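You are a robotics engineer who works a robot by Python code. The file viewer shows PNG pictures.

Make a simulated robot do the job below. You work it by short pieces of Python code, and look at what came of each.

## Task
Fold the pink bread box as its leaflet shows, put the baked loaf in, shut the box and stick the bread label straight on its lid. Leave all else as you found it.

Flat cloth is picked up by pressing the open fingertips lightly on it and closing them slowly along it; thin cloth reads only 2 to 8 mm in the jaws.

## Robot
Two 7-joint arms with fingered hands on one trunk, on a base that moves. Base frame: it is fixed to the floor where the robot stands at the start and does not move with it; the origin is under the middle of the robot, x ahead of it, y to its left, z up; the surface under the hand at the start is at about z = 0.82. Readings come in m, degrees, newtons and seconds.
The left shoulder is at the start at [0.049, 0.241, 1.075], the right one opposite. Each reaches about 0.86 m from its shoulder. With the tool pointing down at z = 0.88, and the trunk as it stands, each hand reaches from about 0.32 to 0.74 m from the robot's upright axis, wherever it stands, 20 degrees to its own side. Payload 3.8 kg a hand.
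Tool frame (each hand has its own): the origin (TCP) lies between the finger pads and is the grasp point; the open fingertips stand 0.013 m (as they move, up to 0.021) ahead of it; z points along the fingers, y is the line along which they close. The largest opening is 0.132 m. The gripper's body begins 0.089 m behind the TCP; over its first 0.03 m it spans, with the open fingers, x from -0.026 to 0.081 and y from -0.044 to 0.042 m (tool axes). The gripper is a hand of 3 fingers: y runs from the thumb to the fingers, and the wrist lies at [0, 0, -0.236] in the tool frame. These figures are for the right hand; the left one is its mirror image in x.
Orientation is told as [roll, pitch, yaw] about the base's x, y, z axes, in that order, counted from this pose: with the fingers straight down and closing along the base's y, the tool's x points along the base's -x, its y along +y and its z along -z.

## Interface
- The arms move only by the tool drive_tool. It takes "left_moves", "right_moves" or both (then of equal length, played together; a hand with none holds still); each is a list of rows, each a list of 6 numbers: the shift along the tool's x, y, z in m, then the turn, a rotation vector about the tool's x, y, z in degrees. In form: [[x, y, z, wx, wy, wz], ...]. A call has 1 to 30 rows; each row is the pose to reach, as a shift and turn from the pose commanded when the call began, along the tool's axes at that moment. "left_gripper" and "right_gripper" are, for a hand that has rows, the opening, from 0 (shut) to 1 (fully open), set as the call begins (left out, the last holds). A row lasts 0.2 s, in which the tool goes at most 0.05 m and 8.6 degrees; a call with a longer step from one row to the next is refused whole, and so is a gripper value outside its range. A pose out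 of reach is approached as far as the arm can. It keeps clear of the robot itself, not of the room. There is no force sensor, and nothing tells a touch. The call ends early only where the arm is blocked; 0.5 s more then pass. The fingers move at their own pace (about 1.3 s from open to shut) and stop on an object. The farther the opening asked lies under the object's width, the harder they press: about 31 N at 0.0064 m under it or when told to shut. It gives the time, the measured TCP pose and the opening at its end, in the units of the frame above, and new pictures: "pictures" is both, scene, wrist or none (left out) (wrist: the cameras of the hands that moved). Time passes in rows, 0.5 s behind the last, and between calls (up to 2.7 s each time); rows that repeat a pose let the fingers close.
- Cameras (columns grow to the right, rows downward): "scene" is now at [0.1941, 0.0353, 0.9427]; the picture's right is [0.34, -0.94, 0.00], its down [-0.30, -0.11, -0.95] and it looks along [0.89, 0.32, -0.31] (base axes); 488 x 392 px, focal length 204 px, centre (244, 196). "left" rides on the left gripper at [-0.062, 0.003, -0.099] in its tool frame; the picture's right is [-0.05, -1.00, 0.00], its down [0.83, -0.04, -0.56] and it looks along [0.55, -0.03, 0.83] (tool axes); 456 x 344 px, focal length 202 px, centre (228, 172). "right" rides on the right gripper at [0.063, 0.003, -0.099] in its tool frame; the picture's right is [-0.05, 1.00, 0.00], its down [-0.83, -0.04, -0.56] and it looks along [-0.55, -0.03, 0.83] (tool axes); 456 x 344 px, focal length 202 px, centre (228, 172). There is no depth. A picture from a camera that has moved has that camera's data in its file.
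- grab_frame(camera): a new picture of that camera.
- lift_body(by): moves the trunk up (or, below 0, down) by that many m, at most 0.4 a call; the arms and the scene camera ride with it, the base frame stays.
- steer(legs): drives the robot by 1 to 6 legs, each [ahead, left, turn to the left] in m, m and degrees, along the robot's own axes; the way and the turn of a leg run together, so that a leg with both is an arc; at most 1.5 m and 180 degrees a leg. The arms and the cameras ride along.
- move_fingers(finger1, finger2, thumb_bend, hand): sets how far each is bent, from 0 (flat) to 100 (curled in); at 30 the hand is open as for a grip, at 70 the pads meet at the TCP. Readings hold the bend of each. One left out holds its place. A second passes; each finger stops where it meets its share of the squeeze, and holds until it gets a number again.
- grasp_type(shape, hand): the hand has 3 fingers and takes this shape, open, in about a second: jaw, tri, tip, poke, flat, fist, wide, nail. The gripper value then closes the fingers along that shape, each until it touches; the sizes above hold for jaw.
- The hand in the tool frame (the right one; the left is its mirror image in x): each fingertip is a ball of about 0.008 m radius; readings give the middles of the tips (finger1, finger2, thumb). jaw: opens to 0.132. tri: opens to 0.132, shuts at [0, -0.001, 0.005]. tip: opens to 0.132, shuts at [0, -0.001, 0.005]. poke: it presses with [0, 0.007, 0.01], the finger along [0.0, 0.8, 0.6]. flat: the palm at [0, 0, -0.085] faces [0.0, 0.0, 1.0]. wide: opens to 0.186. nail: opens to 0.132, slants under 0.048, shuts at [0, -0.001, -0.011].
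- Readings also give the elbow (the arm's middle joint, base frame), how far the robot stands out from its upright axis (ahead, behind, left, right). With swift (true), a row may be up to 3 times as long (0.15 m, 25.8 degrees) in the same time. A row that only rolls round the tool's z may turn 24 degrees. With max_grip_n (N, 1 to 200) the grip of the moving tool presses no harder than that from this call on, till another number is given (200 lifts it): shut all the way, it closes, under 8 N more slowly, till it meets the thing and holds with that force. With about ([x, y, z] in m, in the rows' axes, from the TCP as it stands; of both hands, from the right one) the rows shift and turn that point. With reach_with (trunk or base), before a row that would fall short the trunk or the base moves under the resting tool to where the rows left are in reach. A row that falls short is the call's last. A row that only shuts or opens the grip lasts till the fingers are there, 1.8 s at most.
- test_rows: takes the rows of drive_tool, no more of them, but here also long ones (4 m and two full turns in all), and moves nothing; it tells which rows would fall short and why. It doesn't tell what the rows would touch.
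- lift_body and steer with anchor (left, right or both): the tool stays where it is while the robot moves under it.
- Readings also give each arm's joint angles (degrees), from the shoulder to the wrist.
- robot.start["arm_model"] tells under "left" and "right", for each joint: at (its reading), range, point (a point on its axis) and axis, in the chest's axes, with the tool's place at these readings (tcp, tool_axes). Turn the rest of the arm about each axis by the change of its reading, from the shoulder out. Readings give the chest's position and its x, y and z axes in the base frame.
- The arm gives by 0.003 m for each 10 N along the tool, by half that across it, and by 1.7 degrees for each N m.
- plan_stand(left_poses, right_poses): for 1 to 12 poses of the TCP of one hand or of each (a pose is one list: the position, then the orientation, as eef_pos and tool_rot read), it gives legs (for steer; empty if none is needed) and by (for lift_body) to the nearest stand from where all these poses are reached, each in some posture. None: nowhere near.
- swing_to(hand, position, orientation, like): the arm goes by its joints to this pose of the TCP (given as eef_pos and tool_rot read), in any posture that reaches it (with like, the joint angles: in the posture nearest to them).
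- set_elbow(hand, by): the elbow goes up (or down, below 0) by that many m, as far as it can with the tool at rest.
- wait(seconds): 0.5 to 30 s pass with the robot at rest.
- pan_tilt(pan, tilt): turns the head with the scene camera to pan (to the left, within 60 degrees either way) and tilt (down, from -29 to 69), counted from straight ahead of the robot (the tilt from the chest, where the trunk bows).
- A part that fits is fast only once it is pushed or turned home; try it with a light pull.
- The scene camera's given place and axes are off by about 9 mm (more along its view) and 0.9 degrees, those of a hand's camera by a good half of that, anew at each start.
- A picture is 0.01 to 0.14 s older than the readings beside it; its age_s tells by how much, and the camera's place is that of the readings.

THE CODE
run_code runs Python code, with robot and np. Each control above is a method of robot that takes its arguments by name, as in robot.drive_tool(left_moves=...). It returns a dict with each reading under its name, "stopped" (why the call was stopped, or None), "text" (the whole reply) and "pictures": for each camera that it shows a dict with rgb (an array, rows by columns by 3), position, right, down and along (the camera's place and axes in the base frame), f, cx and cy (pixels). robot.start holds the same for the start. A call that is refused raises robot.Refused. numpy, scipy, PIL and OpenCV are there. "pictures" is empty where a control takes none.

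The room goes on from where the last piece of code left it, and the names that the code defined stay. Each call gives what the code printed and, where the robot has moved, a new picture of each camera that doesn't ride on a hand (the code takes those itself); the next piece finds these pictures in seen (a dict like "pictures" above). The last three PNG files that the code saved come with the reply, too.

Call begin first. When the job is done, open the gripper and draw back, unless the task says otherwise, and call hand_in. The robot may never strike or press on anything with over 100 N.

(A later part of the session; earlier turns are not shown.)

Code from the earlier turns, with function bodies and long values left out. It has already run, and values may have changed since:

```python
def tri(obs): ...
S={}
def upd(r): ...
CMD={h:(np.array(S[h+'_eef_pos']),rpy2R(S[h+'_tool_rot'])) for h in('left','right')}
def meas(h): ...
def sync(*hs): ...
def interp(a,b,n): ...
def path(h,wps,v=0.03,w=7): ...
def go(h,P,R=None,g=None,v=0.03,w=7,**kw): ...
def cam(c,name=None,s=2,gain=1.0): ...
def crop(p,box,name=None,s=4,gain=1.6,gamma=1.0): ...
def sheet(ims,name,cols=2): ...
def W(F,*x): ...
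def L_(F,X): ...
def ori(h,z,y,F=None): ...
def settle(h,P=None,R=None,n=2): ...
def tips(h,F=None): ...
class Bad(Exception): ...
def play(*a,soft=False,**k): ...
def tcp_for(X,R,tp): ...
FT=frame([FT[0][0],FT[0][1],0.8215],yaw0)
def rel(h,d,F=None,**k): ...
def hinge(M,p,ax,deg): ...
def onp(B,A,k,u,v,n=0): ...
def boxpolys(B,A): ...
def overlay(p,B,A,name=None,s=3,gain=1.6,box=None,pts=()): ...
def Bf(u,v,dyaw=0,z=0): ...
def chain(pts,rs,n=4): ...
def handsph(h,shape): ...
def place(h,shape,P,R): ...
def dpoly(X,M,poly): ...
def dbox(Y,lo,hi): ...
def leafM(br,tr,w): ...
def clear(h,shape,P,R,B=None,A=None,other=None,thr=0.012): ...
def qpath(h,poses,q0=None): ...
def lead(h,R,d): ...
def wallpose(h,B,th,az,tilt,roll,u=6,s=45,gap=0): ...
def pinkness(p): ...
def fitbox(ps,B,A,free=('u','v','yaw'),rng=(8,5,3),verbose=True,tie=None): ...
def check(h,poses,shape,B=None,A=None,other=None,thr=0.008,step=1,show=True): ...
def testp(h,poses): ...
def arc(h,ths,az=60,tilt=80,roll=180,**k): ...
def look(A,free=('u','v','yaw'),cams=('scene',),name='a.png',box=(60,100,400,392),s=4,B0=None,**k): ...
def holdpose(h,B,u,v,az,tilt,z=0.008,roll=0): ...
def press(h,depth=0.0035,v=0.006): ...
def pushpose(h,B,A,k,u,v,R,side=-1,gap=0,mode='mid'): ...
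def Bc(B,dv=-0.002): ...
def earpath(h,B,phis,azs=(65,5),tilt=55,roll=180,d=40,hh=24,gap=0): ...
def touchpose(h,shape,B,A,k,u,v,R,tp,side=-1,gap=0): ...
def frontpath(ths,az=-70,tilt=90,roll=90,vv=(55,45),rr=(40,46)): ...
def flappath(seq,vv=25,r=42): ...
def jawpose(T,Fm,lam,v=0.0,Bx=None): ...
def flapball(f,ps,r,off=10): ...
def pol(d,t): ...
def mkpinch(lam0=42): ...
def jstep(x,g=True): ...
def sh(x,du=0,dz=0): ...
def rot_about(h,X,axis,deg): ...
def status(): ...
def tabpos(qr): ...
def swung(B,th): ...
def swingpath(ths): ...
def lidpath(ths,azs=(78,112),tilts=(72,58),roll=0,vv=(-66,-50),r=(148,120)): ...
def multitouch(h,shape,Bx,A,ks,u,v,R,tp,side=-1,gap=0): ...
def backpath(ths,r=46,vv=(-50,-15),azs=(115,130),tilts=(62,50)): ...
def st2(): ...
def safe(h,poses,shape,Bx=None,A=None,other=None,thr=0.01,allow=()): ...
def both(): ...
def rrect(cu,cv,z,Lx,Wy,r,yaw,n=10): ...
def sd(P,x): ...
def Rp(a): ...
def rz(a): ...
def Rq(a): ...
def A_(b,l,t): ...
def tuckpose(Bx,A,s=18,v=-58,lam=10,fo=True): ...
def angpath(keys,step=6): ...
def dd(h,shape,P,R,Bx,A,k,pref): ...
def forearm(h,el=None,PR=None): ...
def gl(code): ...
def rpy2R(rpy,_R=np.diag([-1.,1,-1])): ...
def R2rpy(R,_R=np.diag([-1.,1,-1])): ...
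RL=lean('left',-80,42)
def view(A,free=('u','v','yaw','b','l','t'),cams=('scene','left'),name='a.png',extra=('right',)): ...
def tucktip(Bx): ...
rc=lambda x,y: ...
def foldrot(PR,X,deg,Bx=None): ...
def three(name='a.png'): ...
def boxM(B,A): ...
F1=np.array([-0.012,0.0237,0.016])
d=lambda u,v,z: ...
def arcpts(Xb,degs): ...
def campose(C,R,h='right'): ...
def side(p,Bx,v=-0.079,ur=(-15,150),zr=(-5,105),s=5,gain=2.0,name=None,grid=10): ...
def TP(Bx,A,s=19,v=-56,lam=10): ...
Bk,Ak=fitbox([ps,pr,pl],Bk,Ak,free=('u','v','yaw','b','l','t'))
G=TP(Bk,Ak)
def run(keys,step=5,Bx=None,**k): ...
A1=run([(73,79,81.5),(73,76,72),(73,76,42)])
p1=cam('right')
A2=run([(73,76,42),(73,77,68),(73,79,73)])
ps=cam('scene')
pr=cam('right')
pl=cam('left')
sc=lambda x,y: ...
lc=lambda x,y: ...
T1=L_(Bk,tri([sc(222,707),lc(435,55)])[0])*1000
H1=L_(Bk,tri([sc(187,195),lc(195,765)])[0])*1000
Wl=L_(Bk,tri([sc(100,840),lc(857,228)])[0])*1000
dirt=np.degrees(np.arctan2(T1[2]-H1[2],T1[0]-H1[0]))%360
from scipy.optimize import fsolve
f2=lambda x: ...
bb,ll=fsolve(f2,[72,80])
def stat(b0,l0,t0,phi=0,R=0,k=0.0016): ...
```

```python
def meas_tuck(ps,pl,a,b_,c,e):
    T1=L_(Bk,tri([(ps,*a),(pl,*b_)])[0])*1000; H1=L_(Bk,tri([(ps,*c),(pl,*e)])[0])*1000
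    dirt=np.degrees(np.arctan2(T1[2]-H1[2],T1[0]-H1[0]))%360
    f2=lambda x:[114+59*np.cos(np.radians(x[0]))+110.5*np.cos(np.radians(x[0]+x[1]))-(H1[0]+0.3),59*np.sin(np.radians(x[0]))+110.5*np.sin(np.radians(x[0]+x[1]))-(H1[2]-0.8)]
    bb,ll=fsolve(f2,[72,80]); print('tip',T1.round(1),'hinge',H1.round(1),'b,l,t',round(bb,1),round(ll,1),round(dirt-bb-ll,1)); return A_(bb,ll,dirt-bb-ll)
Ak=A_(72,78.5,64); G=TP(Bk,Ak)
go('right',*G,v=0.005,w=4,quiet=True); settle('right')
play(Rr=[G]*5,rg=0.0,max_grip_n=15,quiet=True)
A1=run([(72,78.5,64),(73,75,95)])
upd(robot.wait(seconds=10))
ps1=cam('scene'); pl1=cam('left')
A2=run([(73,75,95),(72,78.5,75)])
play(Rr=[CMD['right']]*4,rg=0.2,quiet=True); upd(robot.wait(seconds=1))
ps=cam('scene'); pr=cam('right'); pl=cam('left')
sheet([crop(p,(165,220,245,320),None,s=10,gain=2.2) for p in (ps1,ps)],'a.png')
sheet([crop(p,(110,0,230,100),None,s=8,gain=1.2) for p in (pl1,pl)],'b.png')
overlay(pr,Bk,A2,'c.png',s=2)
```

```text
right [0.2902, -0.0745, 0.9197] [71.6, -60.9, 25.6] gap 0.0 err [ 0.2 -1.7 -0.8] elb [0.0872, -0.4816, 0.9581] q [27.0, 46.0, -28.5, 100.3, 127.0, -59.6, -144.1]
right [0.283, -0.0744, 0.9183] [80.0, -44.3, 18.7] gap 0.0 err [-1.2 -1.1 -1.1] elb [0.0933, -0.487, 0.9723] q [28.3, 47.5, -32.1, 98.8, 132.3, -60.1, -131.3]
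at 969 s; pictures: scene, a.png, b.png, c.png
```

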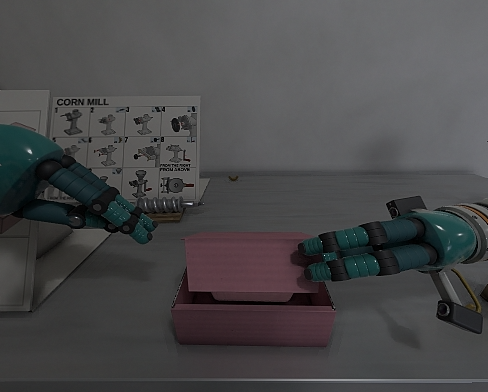

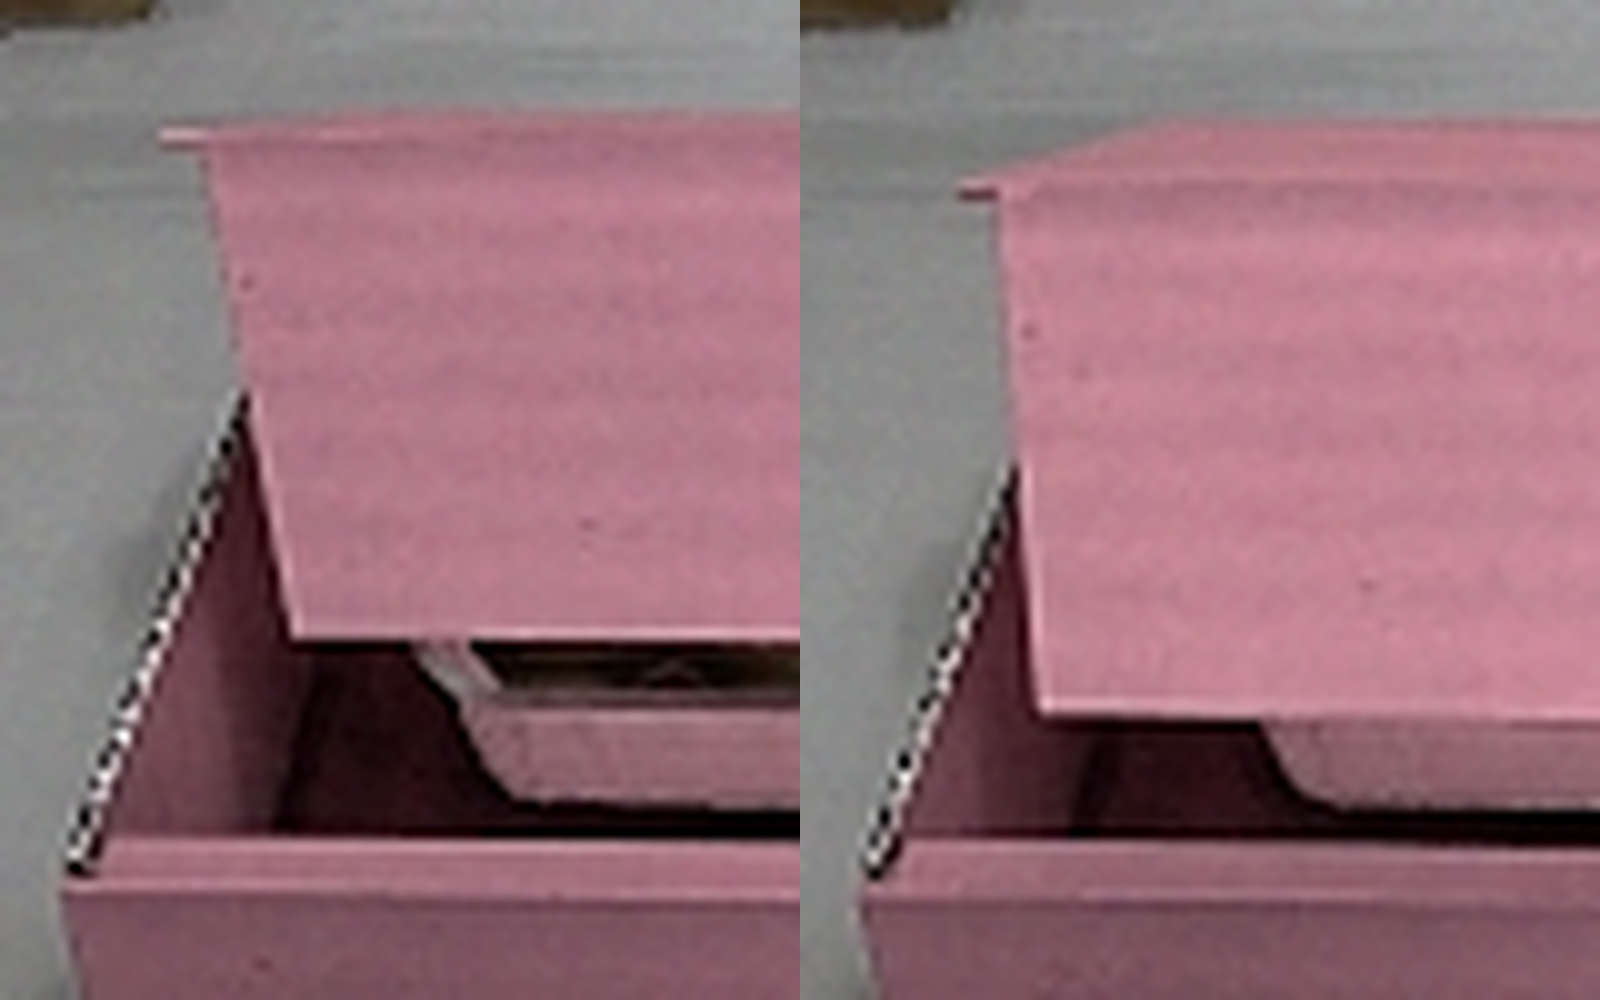

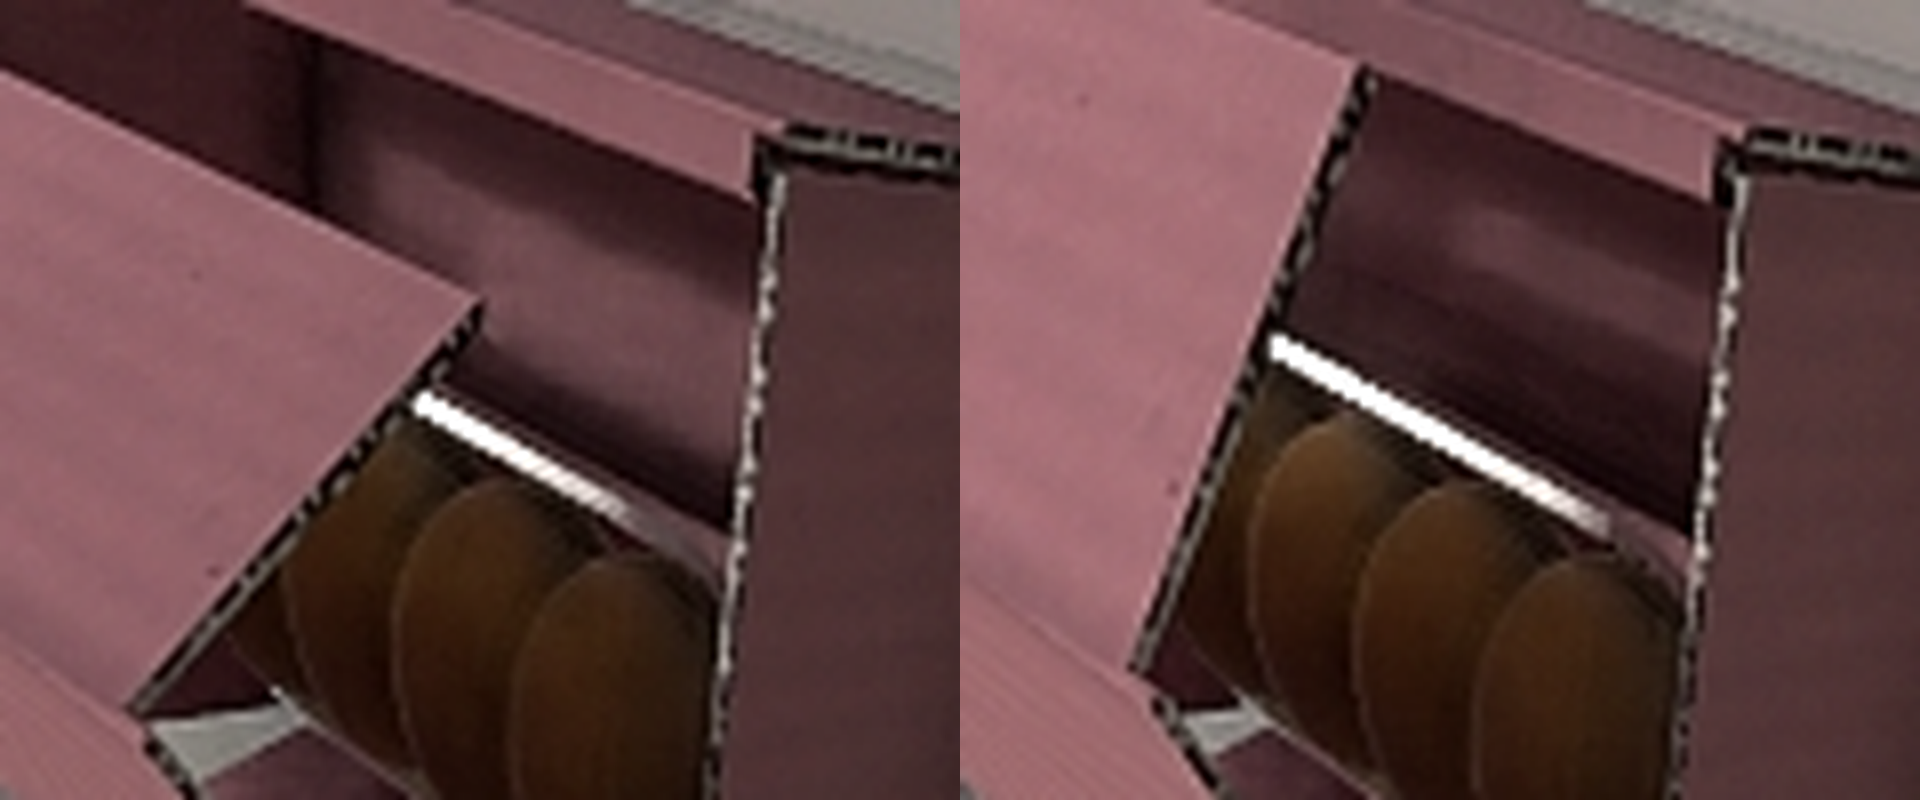

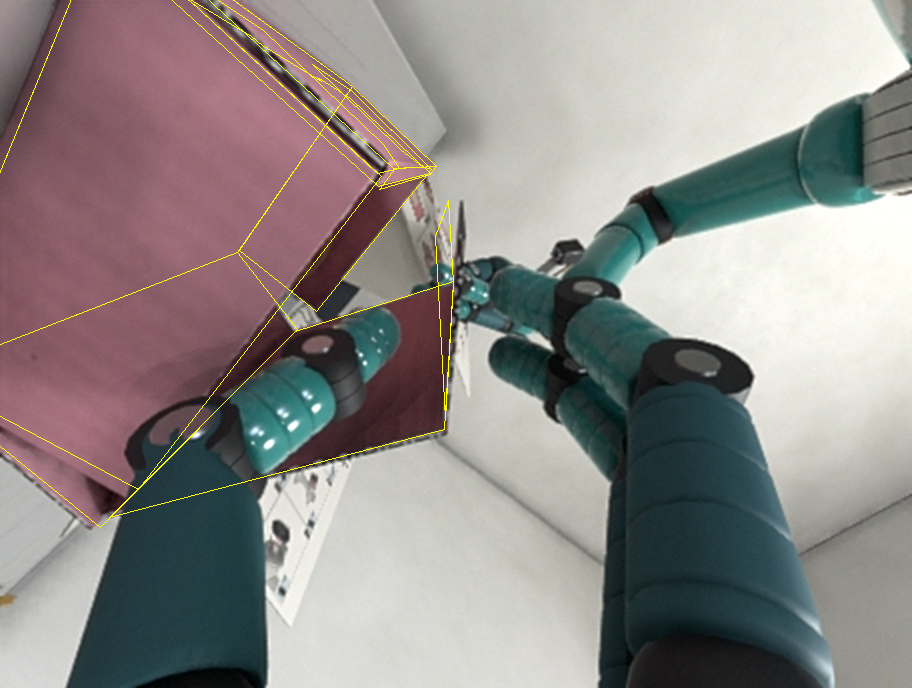

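```python
s_=lambda x,y:(165+x/10,220+y/10); l_=lambda x,y:(110+x/8,y/8)
meas_tuck(ps1,pl1,s_(292,635),l_(477,297),s_(203,147),l_(122,712))
Ak=meas_tuck(ps,pl,s_(1037-800,712),l_(1363-960,65),s_(997-800,195),l_(1125-960,672))
```

```text
tip [11.4 60.3 73.2] hinge [ 38.5  71.7 114.9] b,l,t 71.4 76.8 88.7
tip [-4.3 61.1 81.1] hinge [ 35.7  72.2 111.3] b,l,t 72.1 78.4 66.6
at 969 s; pictures: none, as the robot has not moved
```

```python
print('scene cam',L_(FT,ps['position']))
Bk=Bf(0.0350,-0.0027,-0.7)
G=TP(Bk,Ak)
go('right',*G,v=0.005,w=4,quiet=True); settle('right')
play(Rr=[G]*5,rg=0.0,max_grip_n=15,quiet=True)
A1=run([(Ak['b'],Ak['l'],Ak['t']),(73,75,101)])
upd(robot.wait(seconds=9))
ps1=cam('scene'); pl1=cam('left')
A2=run([(73,75,101),(74,78,91),(74,83,90)],step=2.5)
settle('right')
print([(L_(Bk,x)*1000).round(1) for x in tips('right')])
ps=cam('scene'); pr=cam('right'); pl=cam('left')
sheet([crop(p,(165,220,245,320),None,s=10,gain=2.2) for p in (ps1,ps)],'a.png')
sheet([crop(p,(110,0,230,100),None,s=8,gain=1.2) for p in (pl1,pl)],'b.png')
overlay(pr,Bk,A2,'c.png',s=2)
```

```text
scene cam [-0.1069  0.0005  0.2415]
right [0.2913, -0.0705, 0.9193] [66.3, -67.0, 30.0] gap 0.0 err [-0.3  2.1 -0.3] elb [0.0821, -0.4805, 0.9571] q [26.0, 45.4, -27.5, 101.5, 125.0, -58.6, -148.8]
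right [0.2811, -0.0753, 0.9038] [68.4, -65.0, 28.6] gap 0.0 err [-0.9 -1.9 -1. ] elb [0.0766, -0.4804, 0.9525] q [24.7, 45.4, -28.7, 100.6, 125.9, -59.0, -149.9]
[array([ 13.7, -57. ,  73. ]), array([ 21.7, -54.3,  95.3]), array([ 29.9, -55.4,  78.5])]
at 989 s; pictures: scene, a.png, b.png, c.png
```

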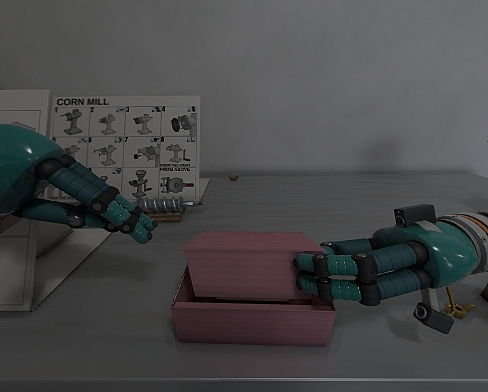

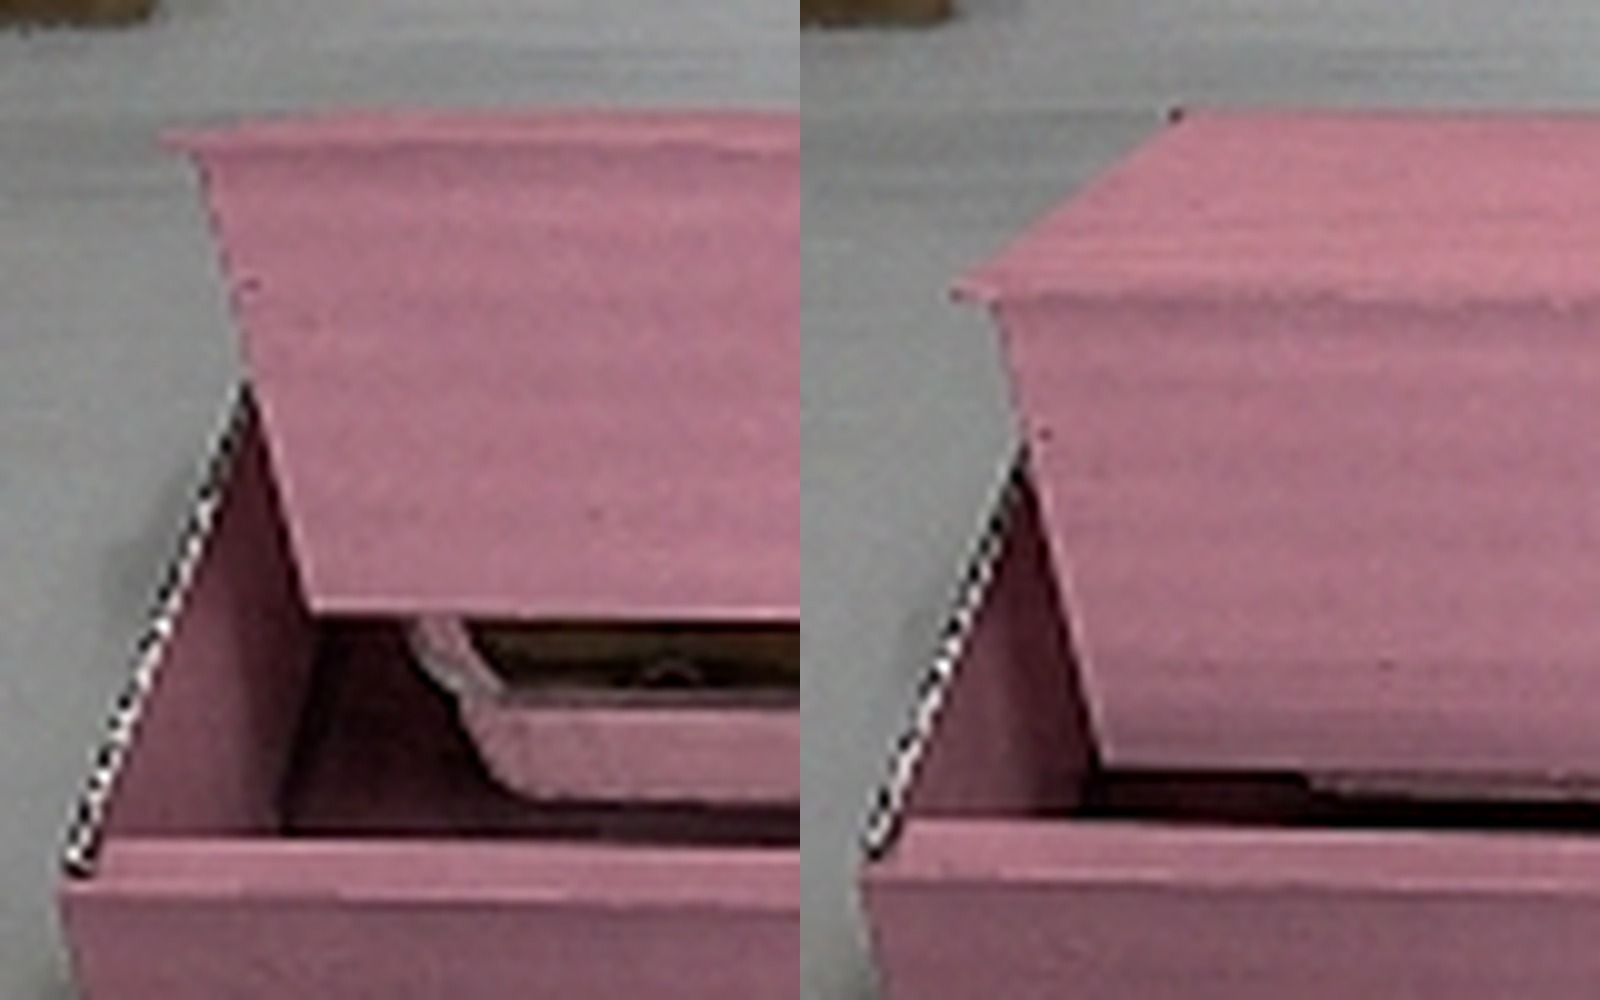

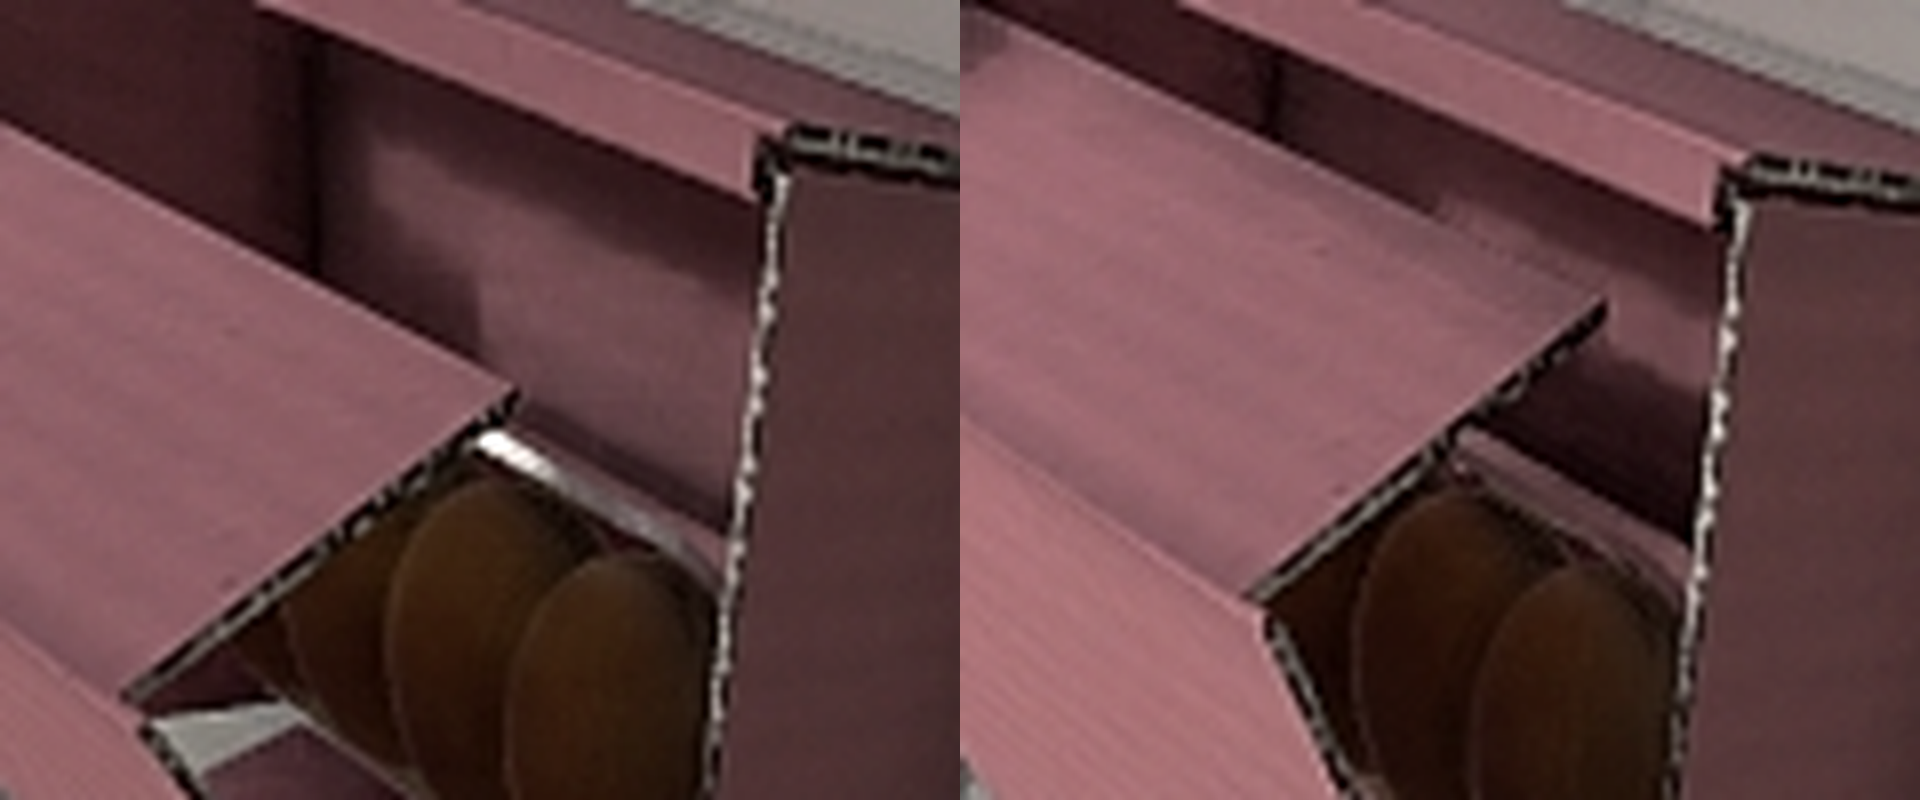

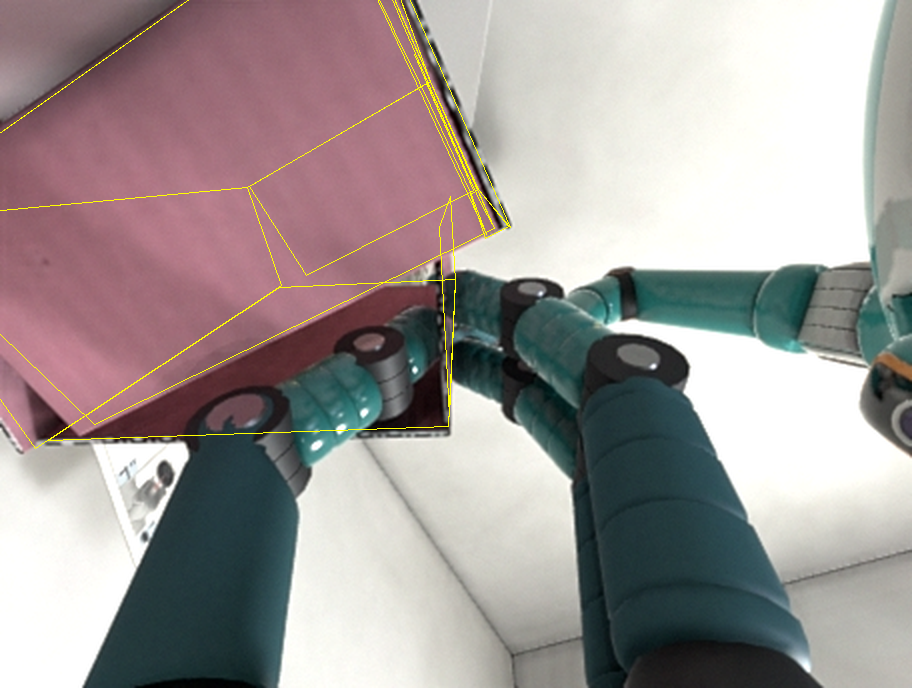

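```python
meas_tuck(ps1,pl1,s_(310,612),l_(513,388),s_(192,152),l_(117,690))
Am=meas_tuck(ps,pl,s_(1105-800,768),l_(1603-960,298),s_(992-800,298),l_(1238-960,597))
print(L_(Bk,tri([(ps,*s_(903-800,818)),(pl,*l_(1712-960,228))])[0])*1000)
Bn,An=fitbox([ps,pl],Bk,Am,free=('u','v','yaw'))
Hl=onp(Bn,Am,'l',173,0); sync('right'); c0=CMD['right']
s2=[foldrot(c0,Hl,a,Bn) for a in (0.8,1.6,2.4)]
A3=A_(Am['b'],Am['l']+2.4,Am['t'])
print(clear('right',0.01,*s2[-1],Bn,A3,thr=0.02))
```

```text
tip [18.7 60.4 69.2] hinge [ 36.9  72.3 115.5] b,l,t 73.2 75.0 100.4
tip [11.  60.8 54.7] hinge [ 30.8  72.4 101.2] b,l,t 71.9 84.5 90.6
[ 1.6582 78.8666 58.6658]
fit {'u': 34.9, 'v': -2.1, 'yaw': -2.0} med 0.43 {'floor': 49, 'sL': 24, 'eL': 6, 'f': 62, 'r': 2, 'b': 60, 'l': 102, 't': 4, 'sR': 7, 'eR': 5}
['table/cam 19', 'sR/thm 6', 'eR/f1d 10', 'f/f1m 10', 'r/f1d 6', 'i/f1d 7', 'l/f2tip 0', 't/f1tip -6']
at 989 s; pictures: none, as the robot has not moved
```

```python
for t0 in (70,73,75.5):
    for phi in (0,-4.5):
        print(t0,phi,[stat(69.5,75,t0,phi,R=R_) for R_ in (0.1,0.2,0.35)])
```

```text
70 0 ['b 82.9 l 97.1 t 78.3 N 0.28 F 0.14 need mu 0.36', 'b 83.4 l 96.6 t 78.9 N 0.36 F 0.12 need mu 0.22', 'b 84.1 l 95.9 t 79.7 N 0.48 F 0.10 need mu 0.12']
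70 -4.5 ['b 86.2 l 98.3 t 77.3 N 0.24 F 0.16 need mu 0.46', 'b 86.8 l 97.7 t 78.1 N 0.31 F 0.14 need mu 0.28', 'b 87.8 l 96.7 t 79.3 N 0.41 F 0.11 need mu 0.15']
73 0 ['b 84.0 l 96.0 t 79.6 N 0.23 F 0.15 need mu 0.44', 'b 84.4 l 95.6 t 80.1 N 0.31 F 0.13 need mu 0.26', 'b 85.1 l 94.9 t 81.0 N 0.43 F 0.11 need mu 0.14']
73 -4.5 ['b 87.2 l 97.3 t 78.6 N 0.19 F 0.17 need mu 0.59', 'b 87.9 l 96.6 t 79.4 N 0.26 F 0.15 need mu 0.34', 'b 88.9 l 95.6 t 80.6 N 0.36 F 0.13 need mu 0.18']
75.5 0 ['b 84.8 l 95.2 t 80.6 N 0.19 F 0.15 need mu 0.53', 'b 85.3 l 94.7 t 81.2 N 0.26 F 0.14 need mu 0.30', 'b 86.0 l 94.0 t 82.0 N 0.38 F 0.12 need mu 0.16']
75.5 -4.5 ['b 88.1 l 96.4 t 79.6 N 0.14 F 0.18 need mu 0.74', 'b 88.7 l 95.8 t 80.4 N 0.21 F 0.16 need mu 0.40', 'b 89.7 l 94.8 t 81.6 N 0.32 F 0.14 need mu 0.21']
at 989 s; pictures: none, as the robot has not moved
```

```python
play(Rr=s2); settle('right')
Bk=Bn
M=boxM(Bk,A3)['l']; Xb=onp(Bk,A3,'l',283.5-24,25,-8.75)
Pp=tcp_for(Xb,RL,F1)
lp=path('left',[(CMD['left'][0]+[0,0,0.02],RL),(Pp+[0,0,0.02],RL),(Pp+[0,0,0.005],RL)],v=0.02)
safe('left',lp[:-1],'flat',Bk,A3,other=(0.01,*meas('right')),thr=0.008)
play(L=lp); settle('left')
go('left',Pp+np.array([0,0,-0.0005]),RL,v=0.002); settle('left')
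print(L_(Bk,Xb)*1000,[(L_(Bk,x)*1000).round(1) for x in tips('left')])
r=upd(robot.move_fingers(finger1=62,finger2=62,hand='right')); print(S['right_bend'])
print([(L_(Bk,x)*1000).round(1) for x in tips('right')])
ps=cam('scene'); pl=cam('left','b.png',s=2); pr=cam('right','c.png',s=2)
crop(ps,(160,200,360,350),'a.png',s=5,gain=2)
```

```text
right [0.2798, -0.0733, 0.9002] [65.7, -67.2, 31.1] gap 0.0 err [-4.2 -0.7  0.6] elb [0.0744, -0.4816, 0.9517] q [24.2, 44.7, -28.4, 100.7, 124.7, -58.8, -152.0]
left [0.3106, 0.0463, 0.9197] [42.3, -0.2, -164.8] gap 0.0 err [-2.4  1.8  1.6] elb [0.108, 0.4472, 1.1453] q [69.7, 64.9, -70.1, 117.8, 91.6, -40.2, -19.1]
left [0.3128, 0.0441, 0.9137] [41.8, 0.0, -164.3] gap 0.0 err [-0.2 -0.4  1.1] elb [0.1119, 0.4449, 1.1442] q [69.6, 64.0, -70.7, 117.2, 89.8, -40.1, -17.7]
[54.9117 25.     95.592 ] [array([55.7, 27.5, 94. ]), array([79. , 31.9, 95.1]), array([ 65. ,  39.3, 103.7])]
[63.0, 63.0, 71.0]
[array([  1.5, -57.9,  71.6]), array([ 10. , -53.3,  94.5]), array([ 31.8, -55.6,  74. ])]
at 1000 s; pictures: scene, b.png, c.png, a.png
```

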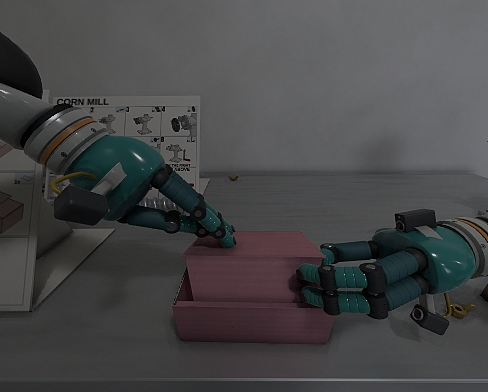

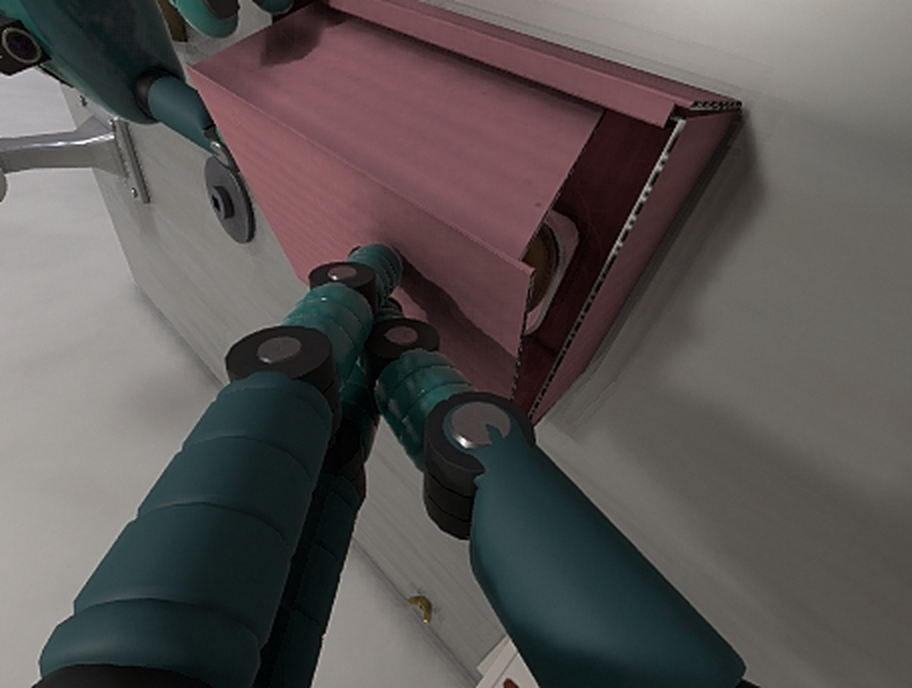

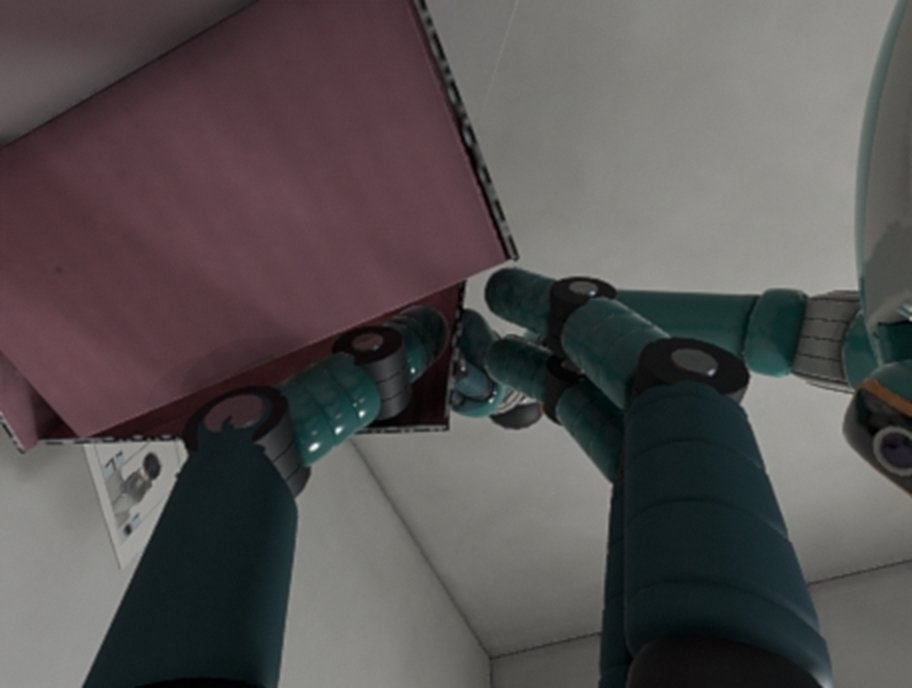

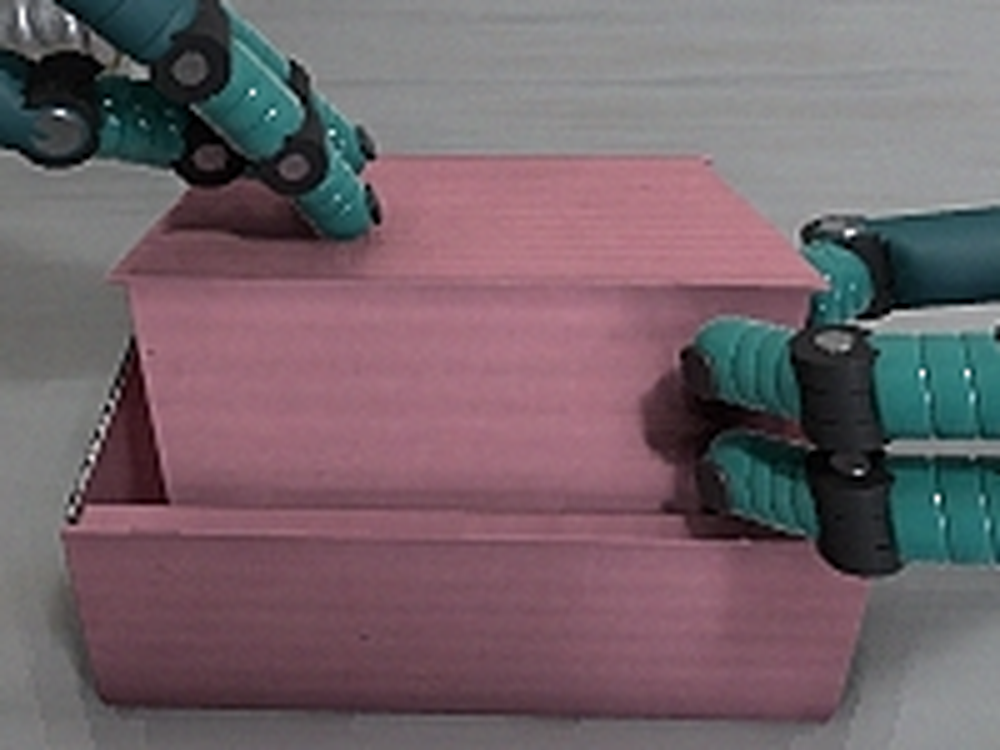

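```python
d=lambda u,v,z: Bk[1]@np.array([u,v,z])
Pr,Rr_=CMD['right']
rp=path('right',[(Pr+d(0,-0.008,0),Rr_),(Pr+d(0,-0.036,0.001),Rr_)],v=0.005)
rp+=interp(rp[-1],(Pr+d(0,-0.05,0.05),Rr_),4)
print(clear('right',0.1,*rp[-5],None,None,thr=0.03),forearm('right',PR=rp[-5]))
play(Rr=rp)
ps=cam('scene'); pl=cam('left')
Bk,Ak=fitbox([ps,pl],Bk,A3,free=('u','v','yaw','b','l'))
X0=L_(Bk,tips('left')[0]); sync('left'); print(X0)
wp=[(tcp_for(W(Bk,0.047,0.028,0.083),RL,F1),RL),(tcp_for(W(Bk,0.040,0.028,0.073),RL,F1),RL)]
play(L=path('left',wp,v=0.0025))
Rs=ori('right',[0,0,-1],[-1,0,0],Bk)
rp=path('right',[(W(Bk,0.04,-0.13,0.15),None),(W(Bk,0.056,-0.10,0.15),Rs)],v=0.02)
safe('right',rp,0.1,Bk,A_(82,94,82),other=('flat',*meas('left')),thr=0.015)
play(Rr=rp); print(forearm('right'))
upd(robot.grasp_type(shape='wide',hand='right')); sync('right')
play(Rr=path('right',[(W(Bk,0.057,-0.03,0.11),Rs)],v=0.015),rg=0.84); settle('right')
ps=cam('scene'); pr=cam('right')
Bk,Ak=fitbox([ps,pr],Bk,A_(82,94,82),free=('u','v','yaw','b','l'))
print([(L_(Bk,x)*1000).round(1) for x in tips('right')],[(L_(Bk,x)*1000).round(1) for x in tips('left')])
sheet([overlay(p,Bk,Ak,None,s=2) for p in (ps,pr)],'a.png',cols=2)
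```

```text
['table/cam 20', 'nut/cam 16', 'block/wrist 25'] ('forearm', [('block', 23)], 'elbow', array([-0.189, -0.447,  0.131]))
right [0.2865, -0.1226, 0.9504] [64.0, -67.2, 32.7] gap 0.0149 err [-0.6 -0.1  0.8] elb [0.0686, -0.5143, 0.9831] q [22.8, 52.3, -21.4, 104.8, 130.1, -62.8, -148.9]
fit {'u': 37.8, 'v': -3.7, 'yaw': -1.7, 'b': 75.3, 'l': 84.7} med 0.4 {'floor': 71, 'sL': 38, 'eL': 6, 'f': 74, 'r': 2, 'b': 33, 'l': 81, 't': 11, 'sR': 15, 'eR': 8}
[0.0528 0.0287 0.094 ]
left [0.2999, 0.0445, 0.8888] [42.0, 0.1, -164.6] gap 0.0 err [-1.  -1.  -1.7] elb [0.1023, 0.4469, 1.1275] q [66.6, 63.6, -71.9, 118.0, 86.1, -37.9, -17.3]
right [0.3197, -0.1123, 0.9736] [-0.7, 0.3, 93.9] gap 0.0149 err [-1.8 -0.7  2.1] elb [0.2607, -0.4025, 1.1649] q [81.8, 48.9, -58.7, 111.5, 87.3, -99.3, -100.3]
('forearm', [], 'elbow', array([ 0.002, -0.389,  0.343]))
right [0.3187, -0.0416, 0.9296] [0.6, -0.2, 94.1] gap 0.1567 err [ 0.9  0.1 -1.9] elb [0.2711, -0.3356, 1.1352] q [82.2, 36.4, -63.4, 102.5, 82.0, -96.5, -97.7]
fit {'u': 37.8, 'v': -3.1, 'yaw': -1.1, 'b': 81.5, 'l': 96.3} med 0.38 {'floor': 33, 'sL': 31, 'eL': 7, 'f': 88, 'r': 33, 'b': 47, 'l': 69, 'sR': 12, 'eR': 5}
[array([-29.8, -43.7, 111.4]), array([-30.2, -20.4, 112.4]), array([142.8, -33. , 113.7])] [array([39.2, 26.6, 70.9]), array([62.6, 30.6, 72. ]), array([48.7, 38.2, 80.5])]
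at 1013 s; pictures: scene, a.png
```

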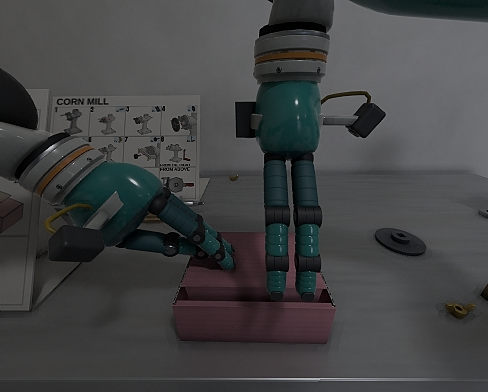

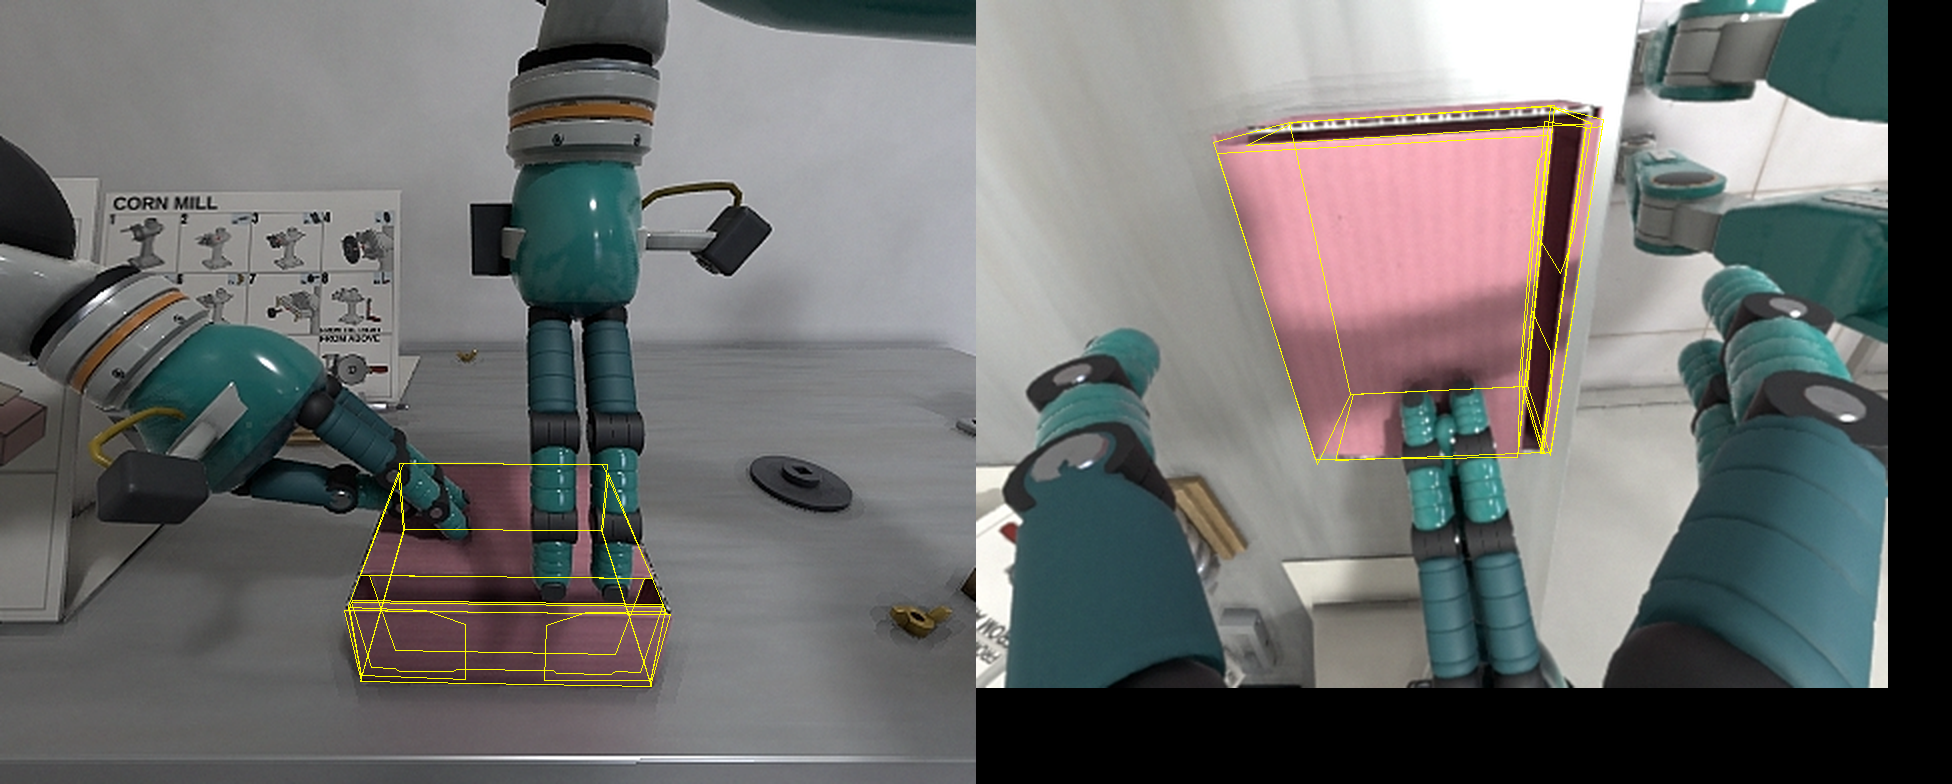

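```python
Rs=ori('right',[0,0,-1],[-1,0,0],Bk)
Ps=W(Bk,0.0520,-0.006,0.046)
print(clear('right',1.0,Ps,Rs,None,None,other=('flat',*meas('left')),thr=0.03))
play(Rr=path('right',[(W(Bk,0.057,-0.006,0.10),Rs),(W(Bk,0.056,-0.006,0.06),Rs),(Ps,Rs)],v=0.01)); settle('right')
print([(L_(Bk,x)*1000).round(1) for x in tips('right')])
play(Rr=[(Ps,Rs)]*12,rg=0.60,max_grip_n=3)
print([(L_(Bk,x)*1000).round(1) for x in tips('right')])
sync('left')
go('left',tcp_for(W(Bk,0.038,0.028,0.0665),RL,F1),RL,v=0.001); settle('left')
print([(L_(Bk,x)*1000).round(1) for x in tips('left')])
go('left',CMD['left'][0]+np.array([0,0,0.008]),RL,v=0.0015,quiet=True)
ps=cam('scene'); pr=cam('right','b.png',s=2); pl=cam('left','c.png',s=2)
crop(ps,(160,200,360,350),'a.png',s=5,gain=2)
```

```text
['loafin/thtip 22', 'other.f1m/f2p 29']
right [0.3094, -0.0167, 0.8667] [0.1, -0.2, 94.5] gap 0.1567 err [-1.8  0.3 -0.8] elb [0.2714, -0.3139, 1.0999] q [78.2, 31.0, -68.4, 99.1, 74.8, -91.6, -97.3]
[array([-32.9, -19. ,  47.9]), array([-33.5,   4.3,  48.6]), array([139.6,  -6.8,  51. ])]
right [0.3121, -0.0172, 0.8683] [-0.4, 0.1, 94.7] gap 0.1216 err [ 0.9 -0.2  0.8] elb [0.2683, -0.3121, 1.1008] q [78.5, 30.9, -68.5, 99.1, 74.5, -91.7, -97.1]
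[array([-10.9, -18.8,  41.3]), array([-11.1,   5.3,  40.6]), array([127.6,  -5.9,  43.7])]
left [0.3002, 0.0466, 0.8833] [42.3, 0.1, -164.2] gap 0.0 err [ 1.7  0.3 -0.7] elb [0.1038, 0.4477, 1.126] q [65.9, 63.8, -72.0, 118.3, 84.9, -37.2, -16.6]
[array([37.1, 28.5, 67.7]), array([60.4, 32.6, 68.8]), array([46.5, 40.2, 77.3])]
at 1026 s; pictures: scene, b.png, c.png, a.png
```

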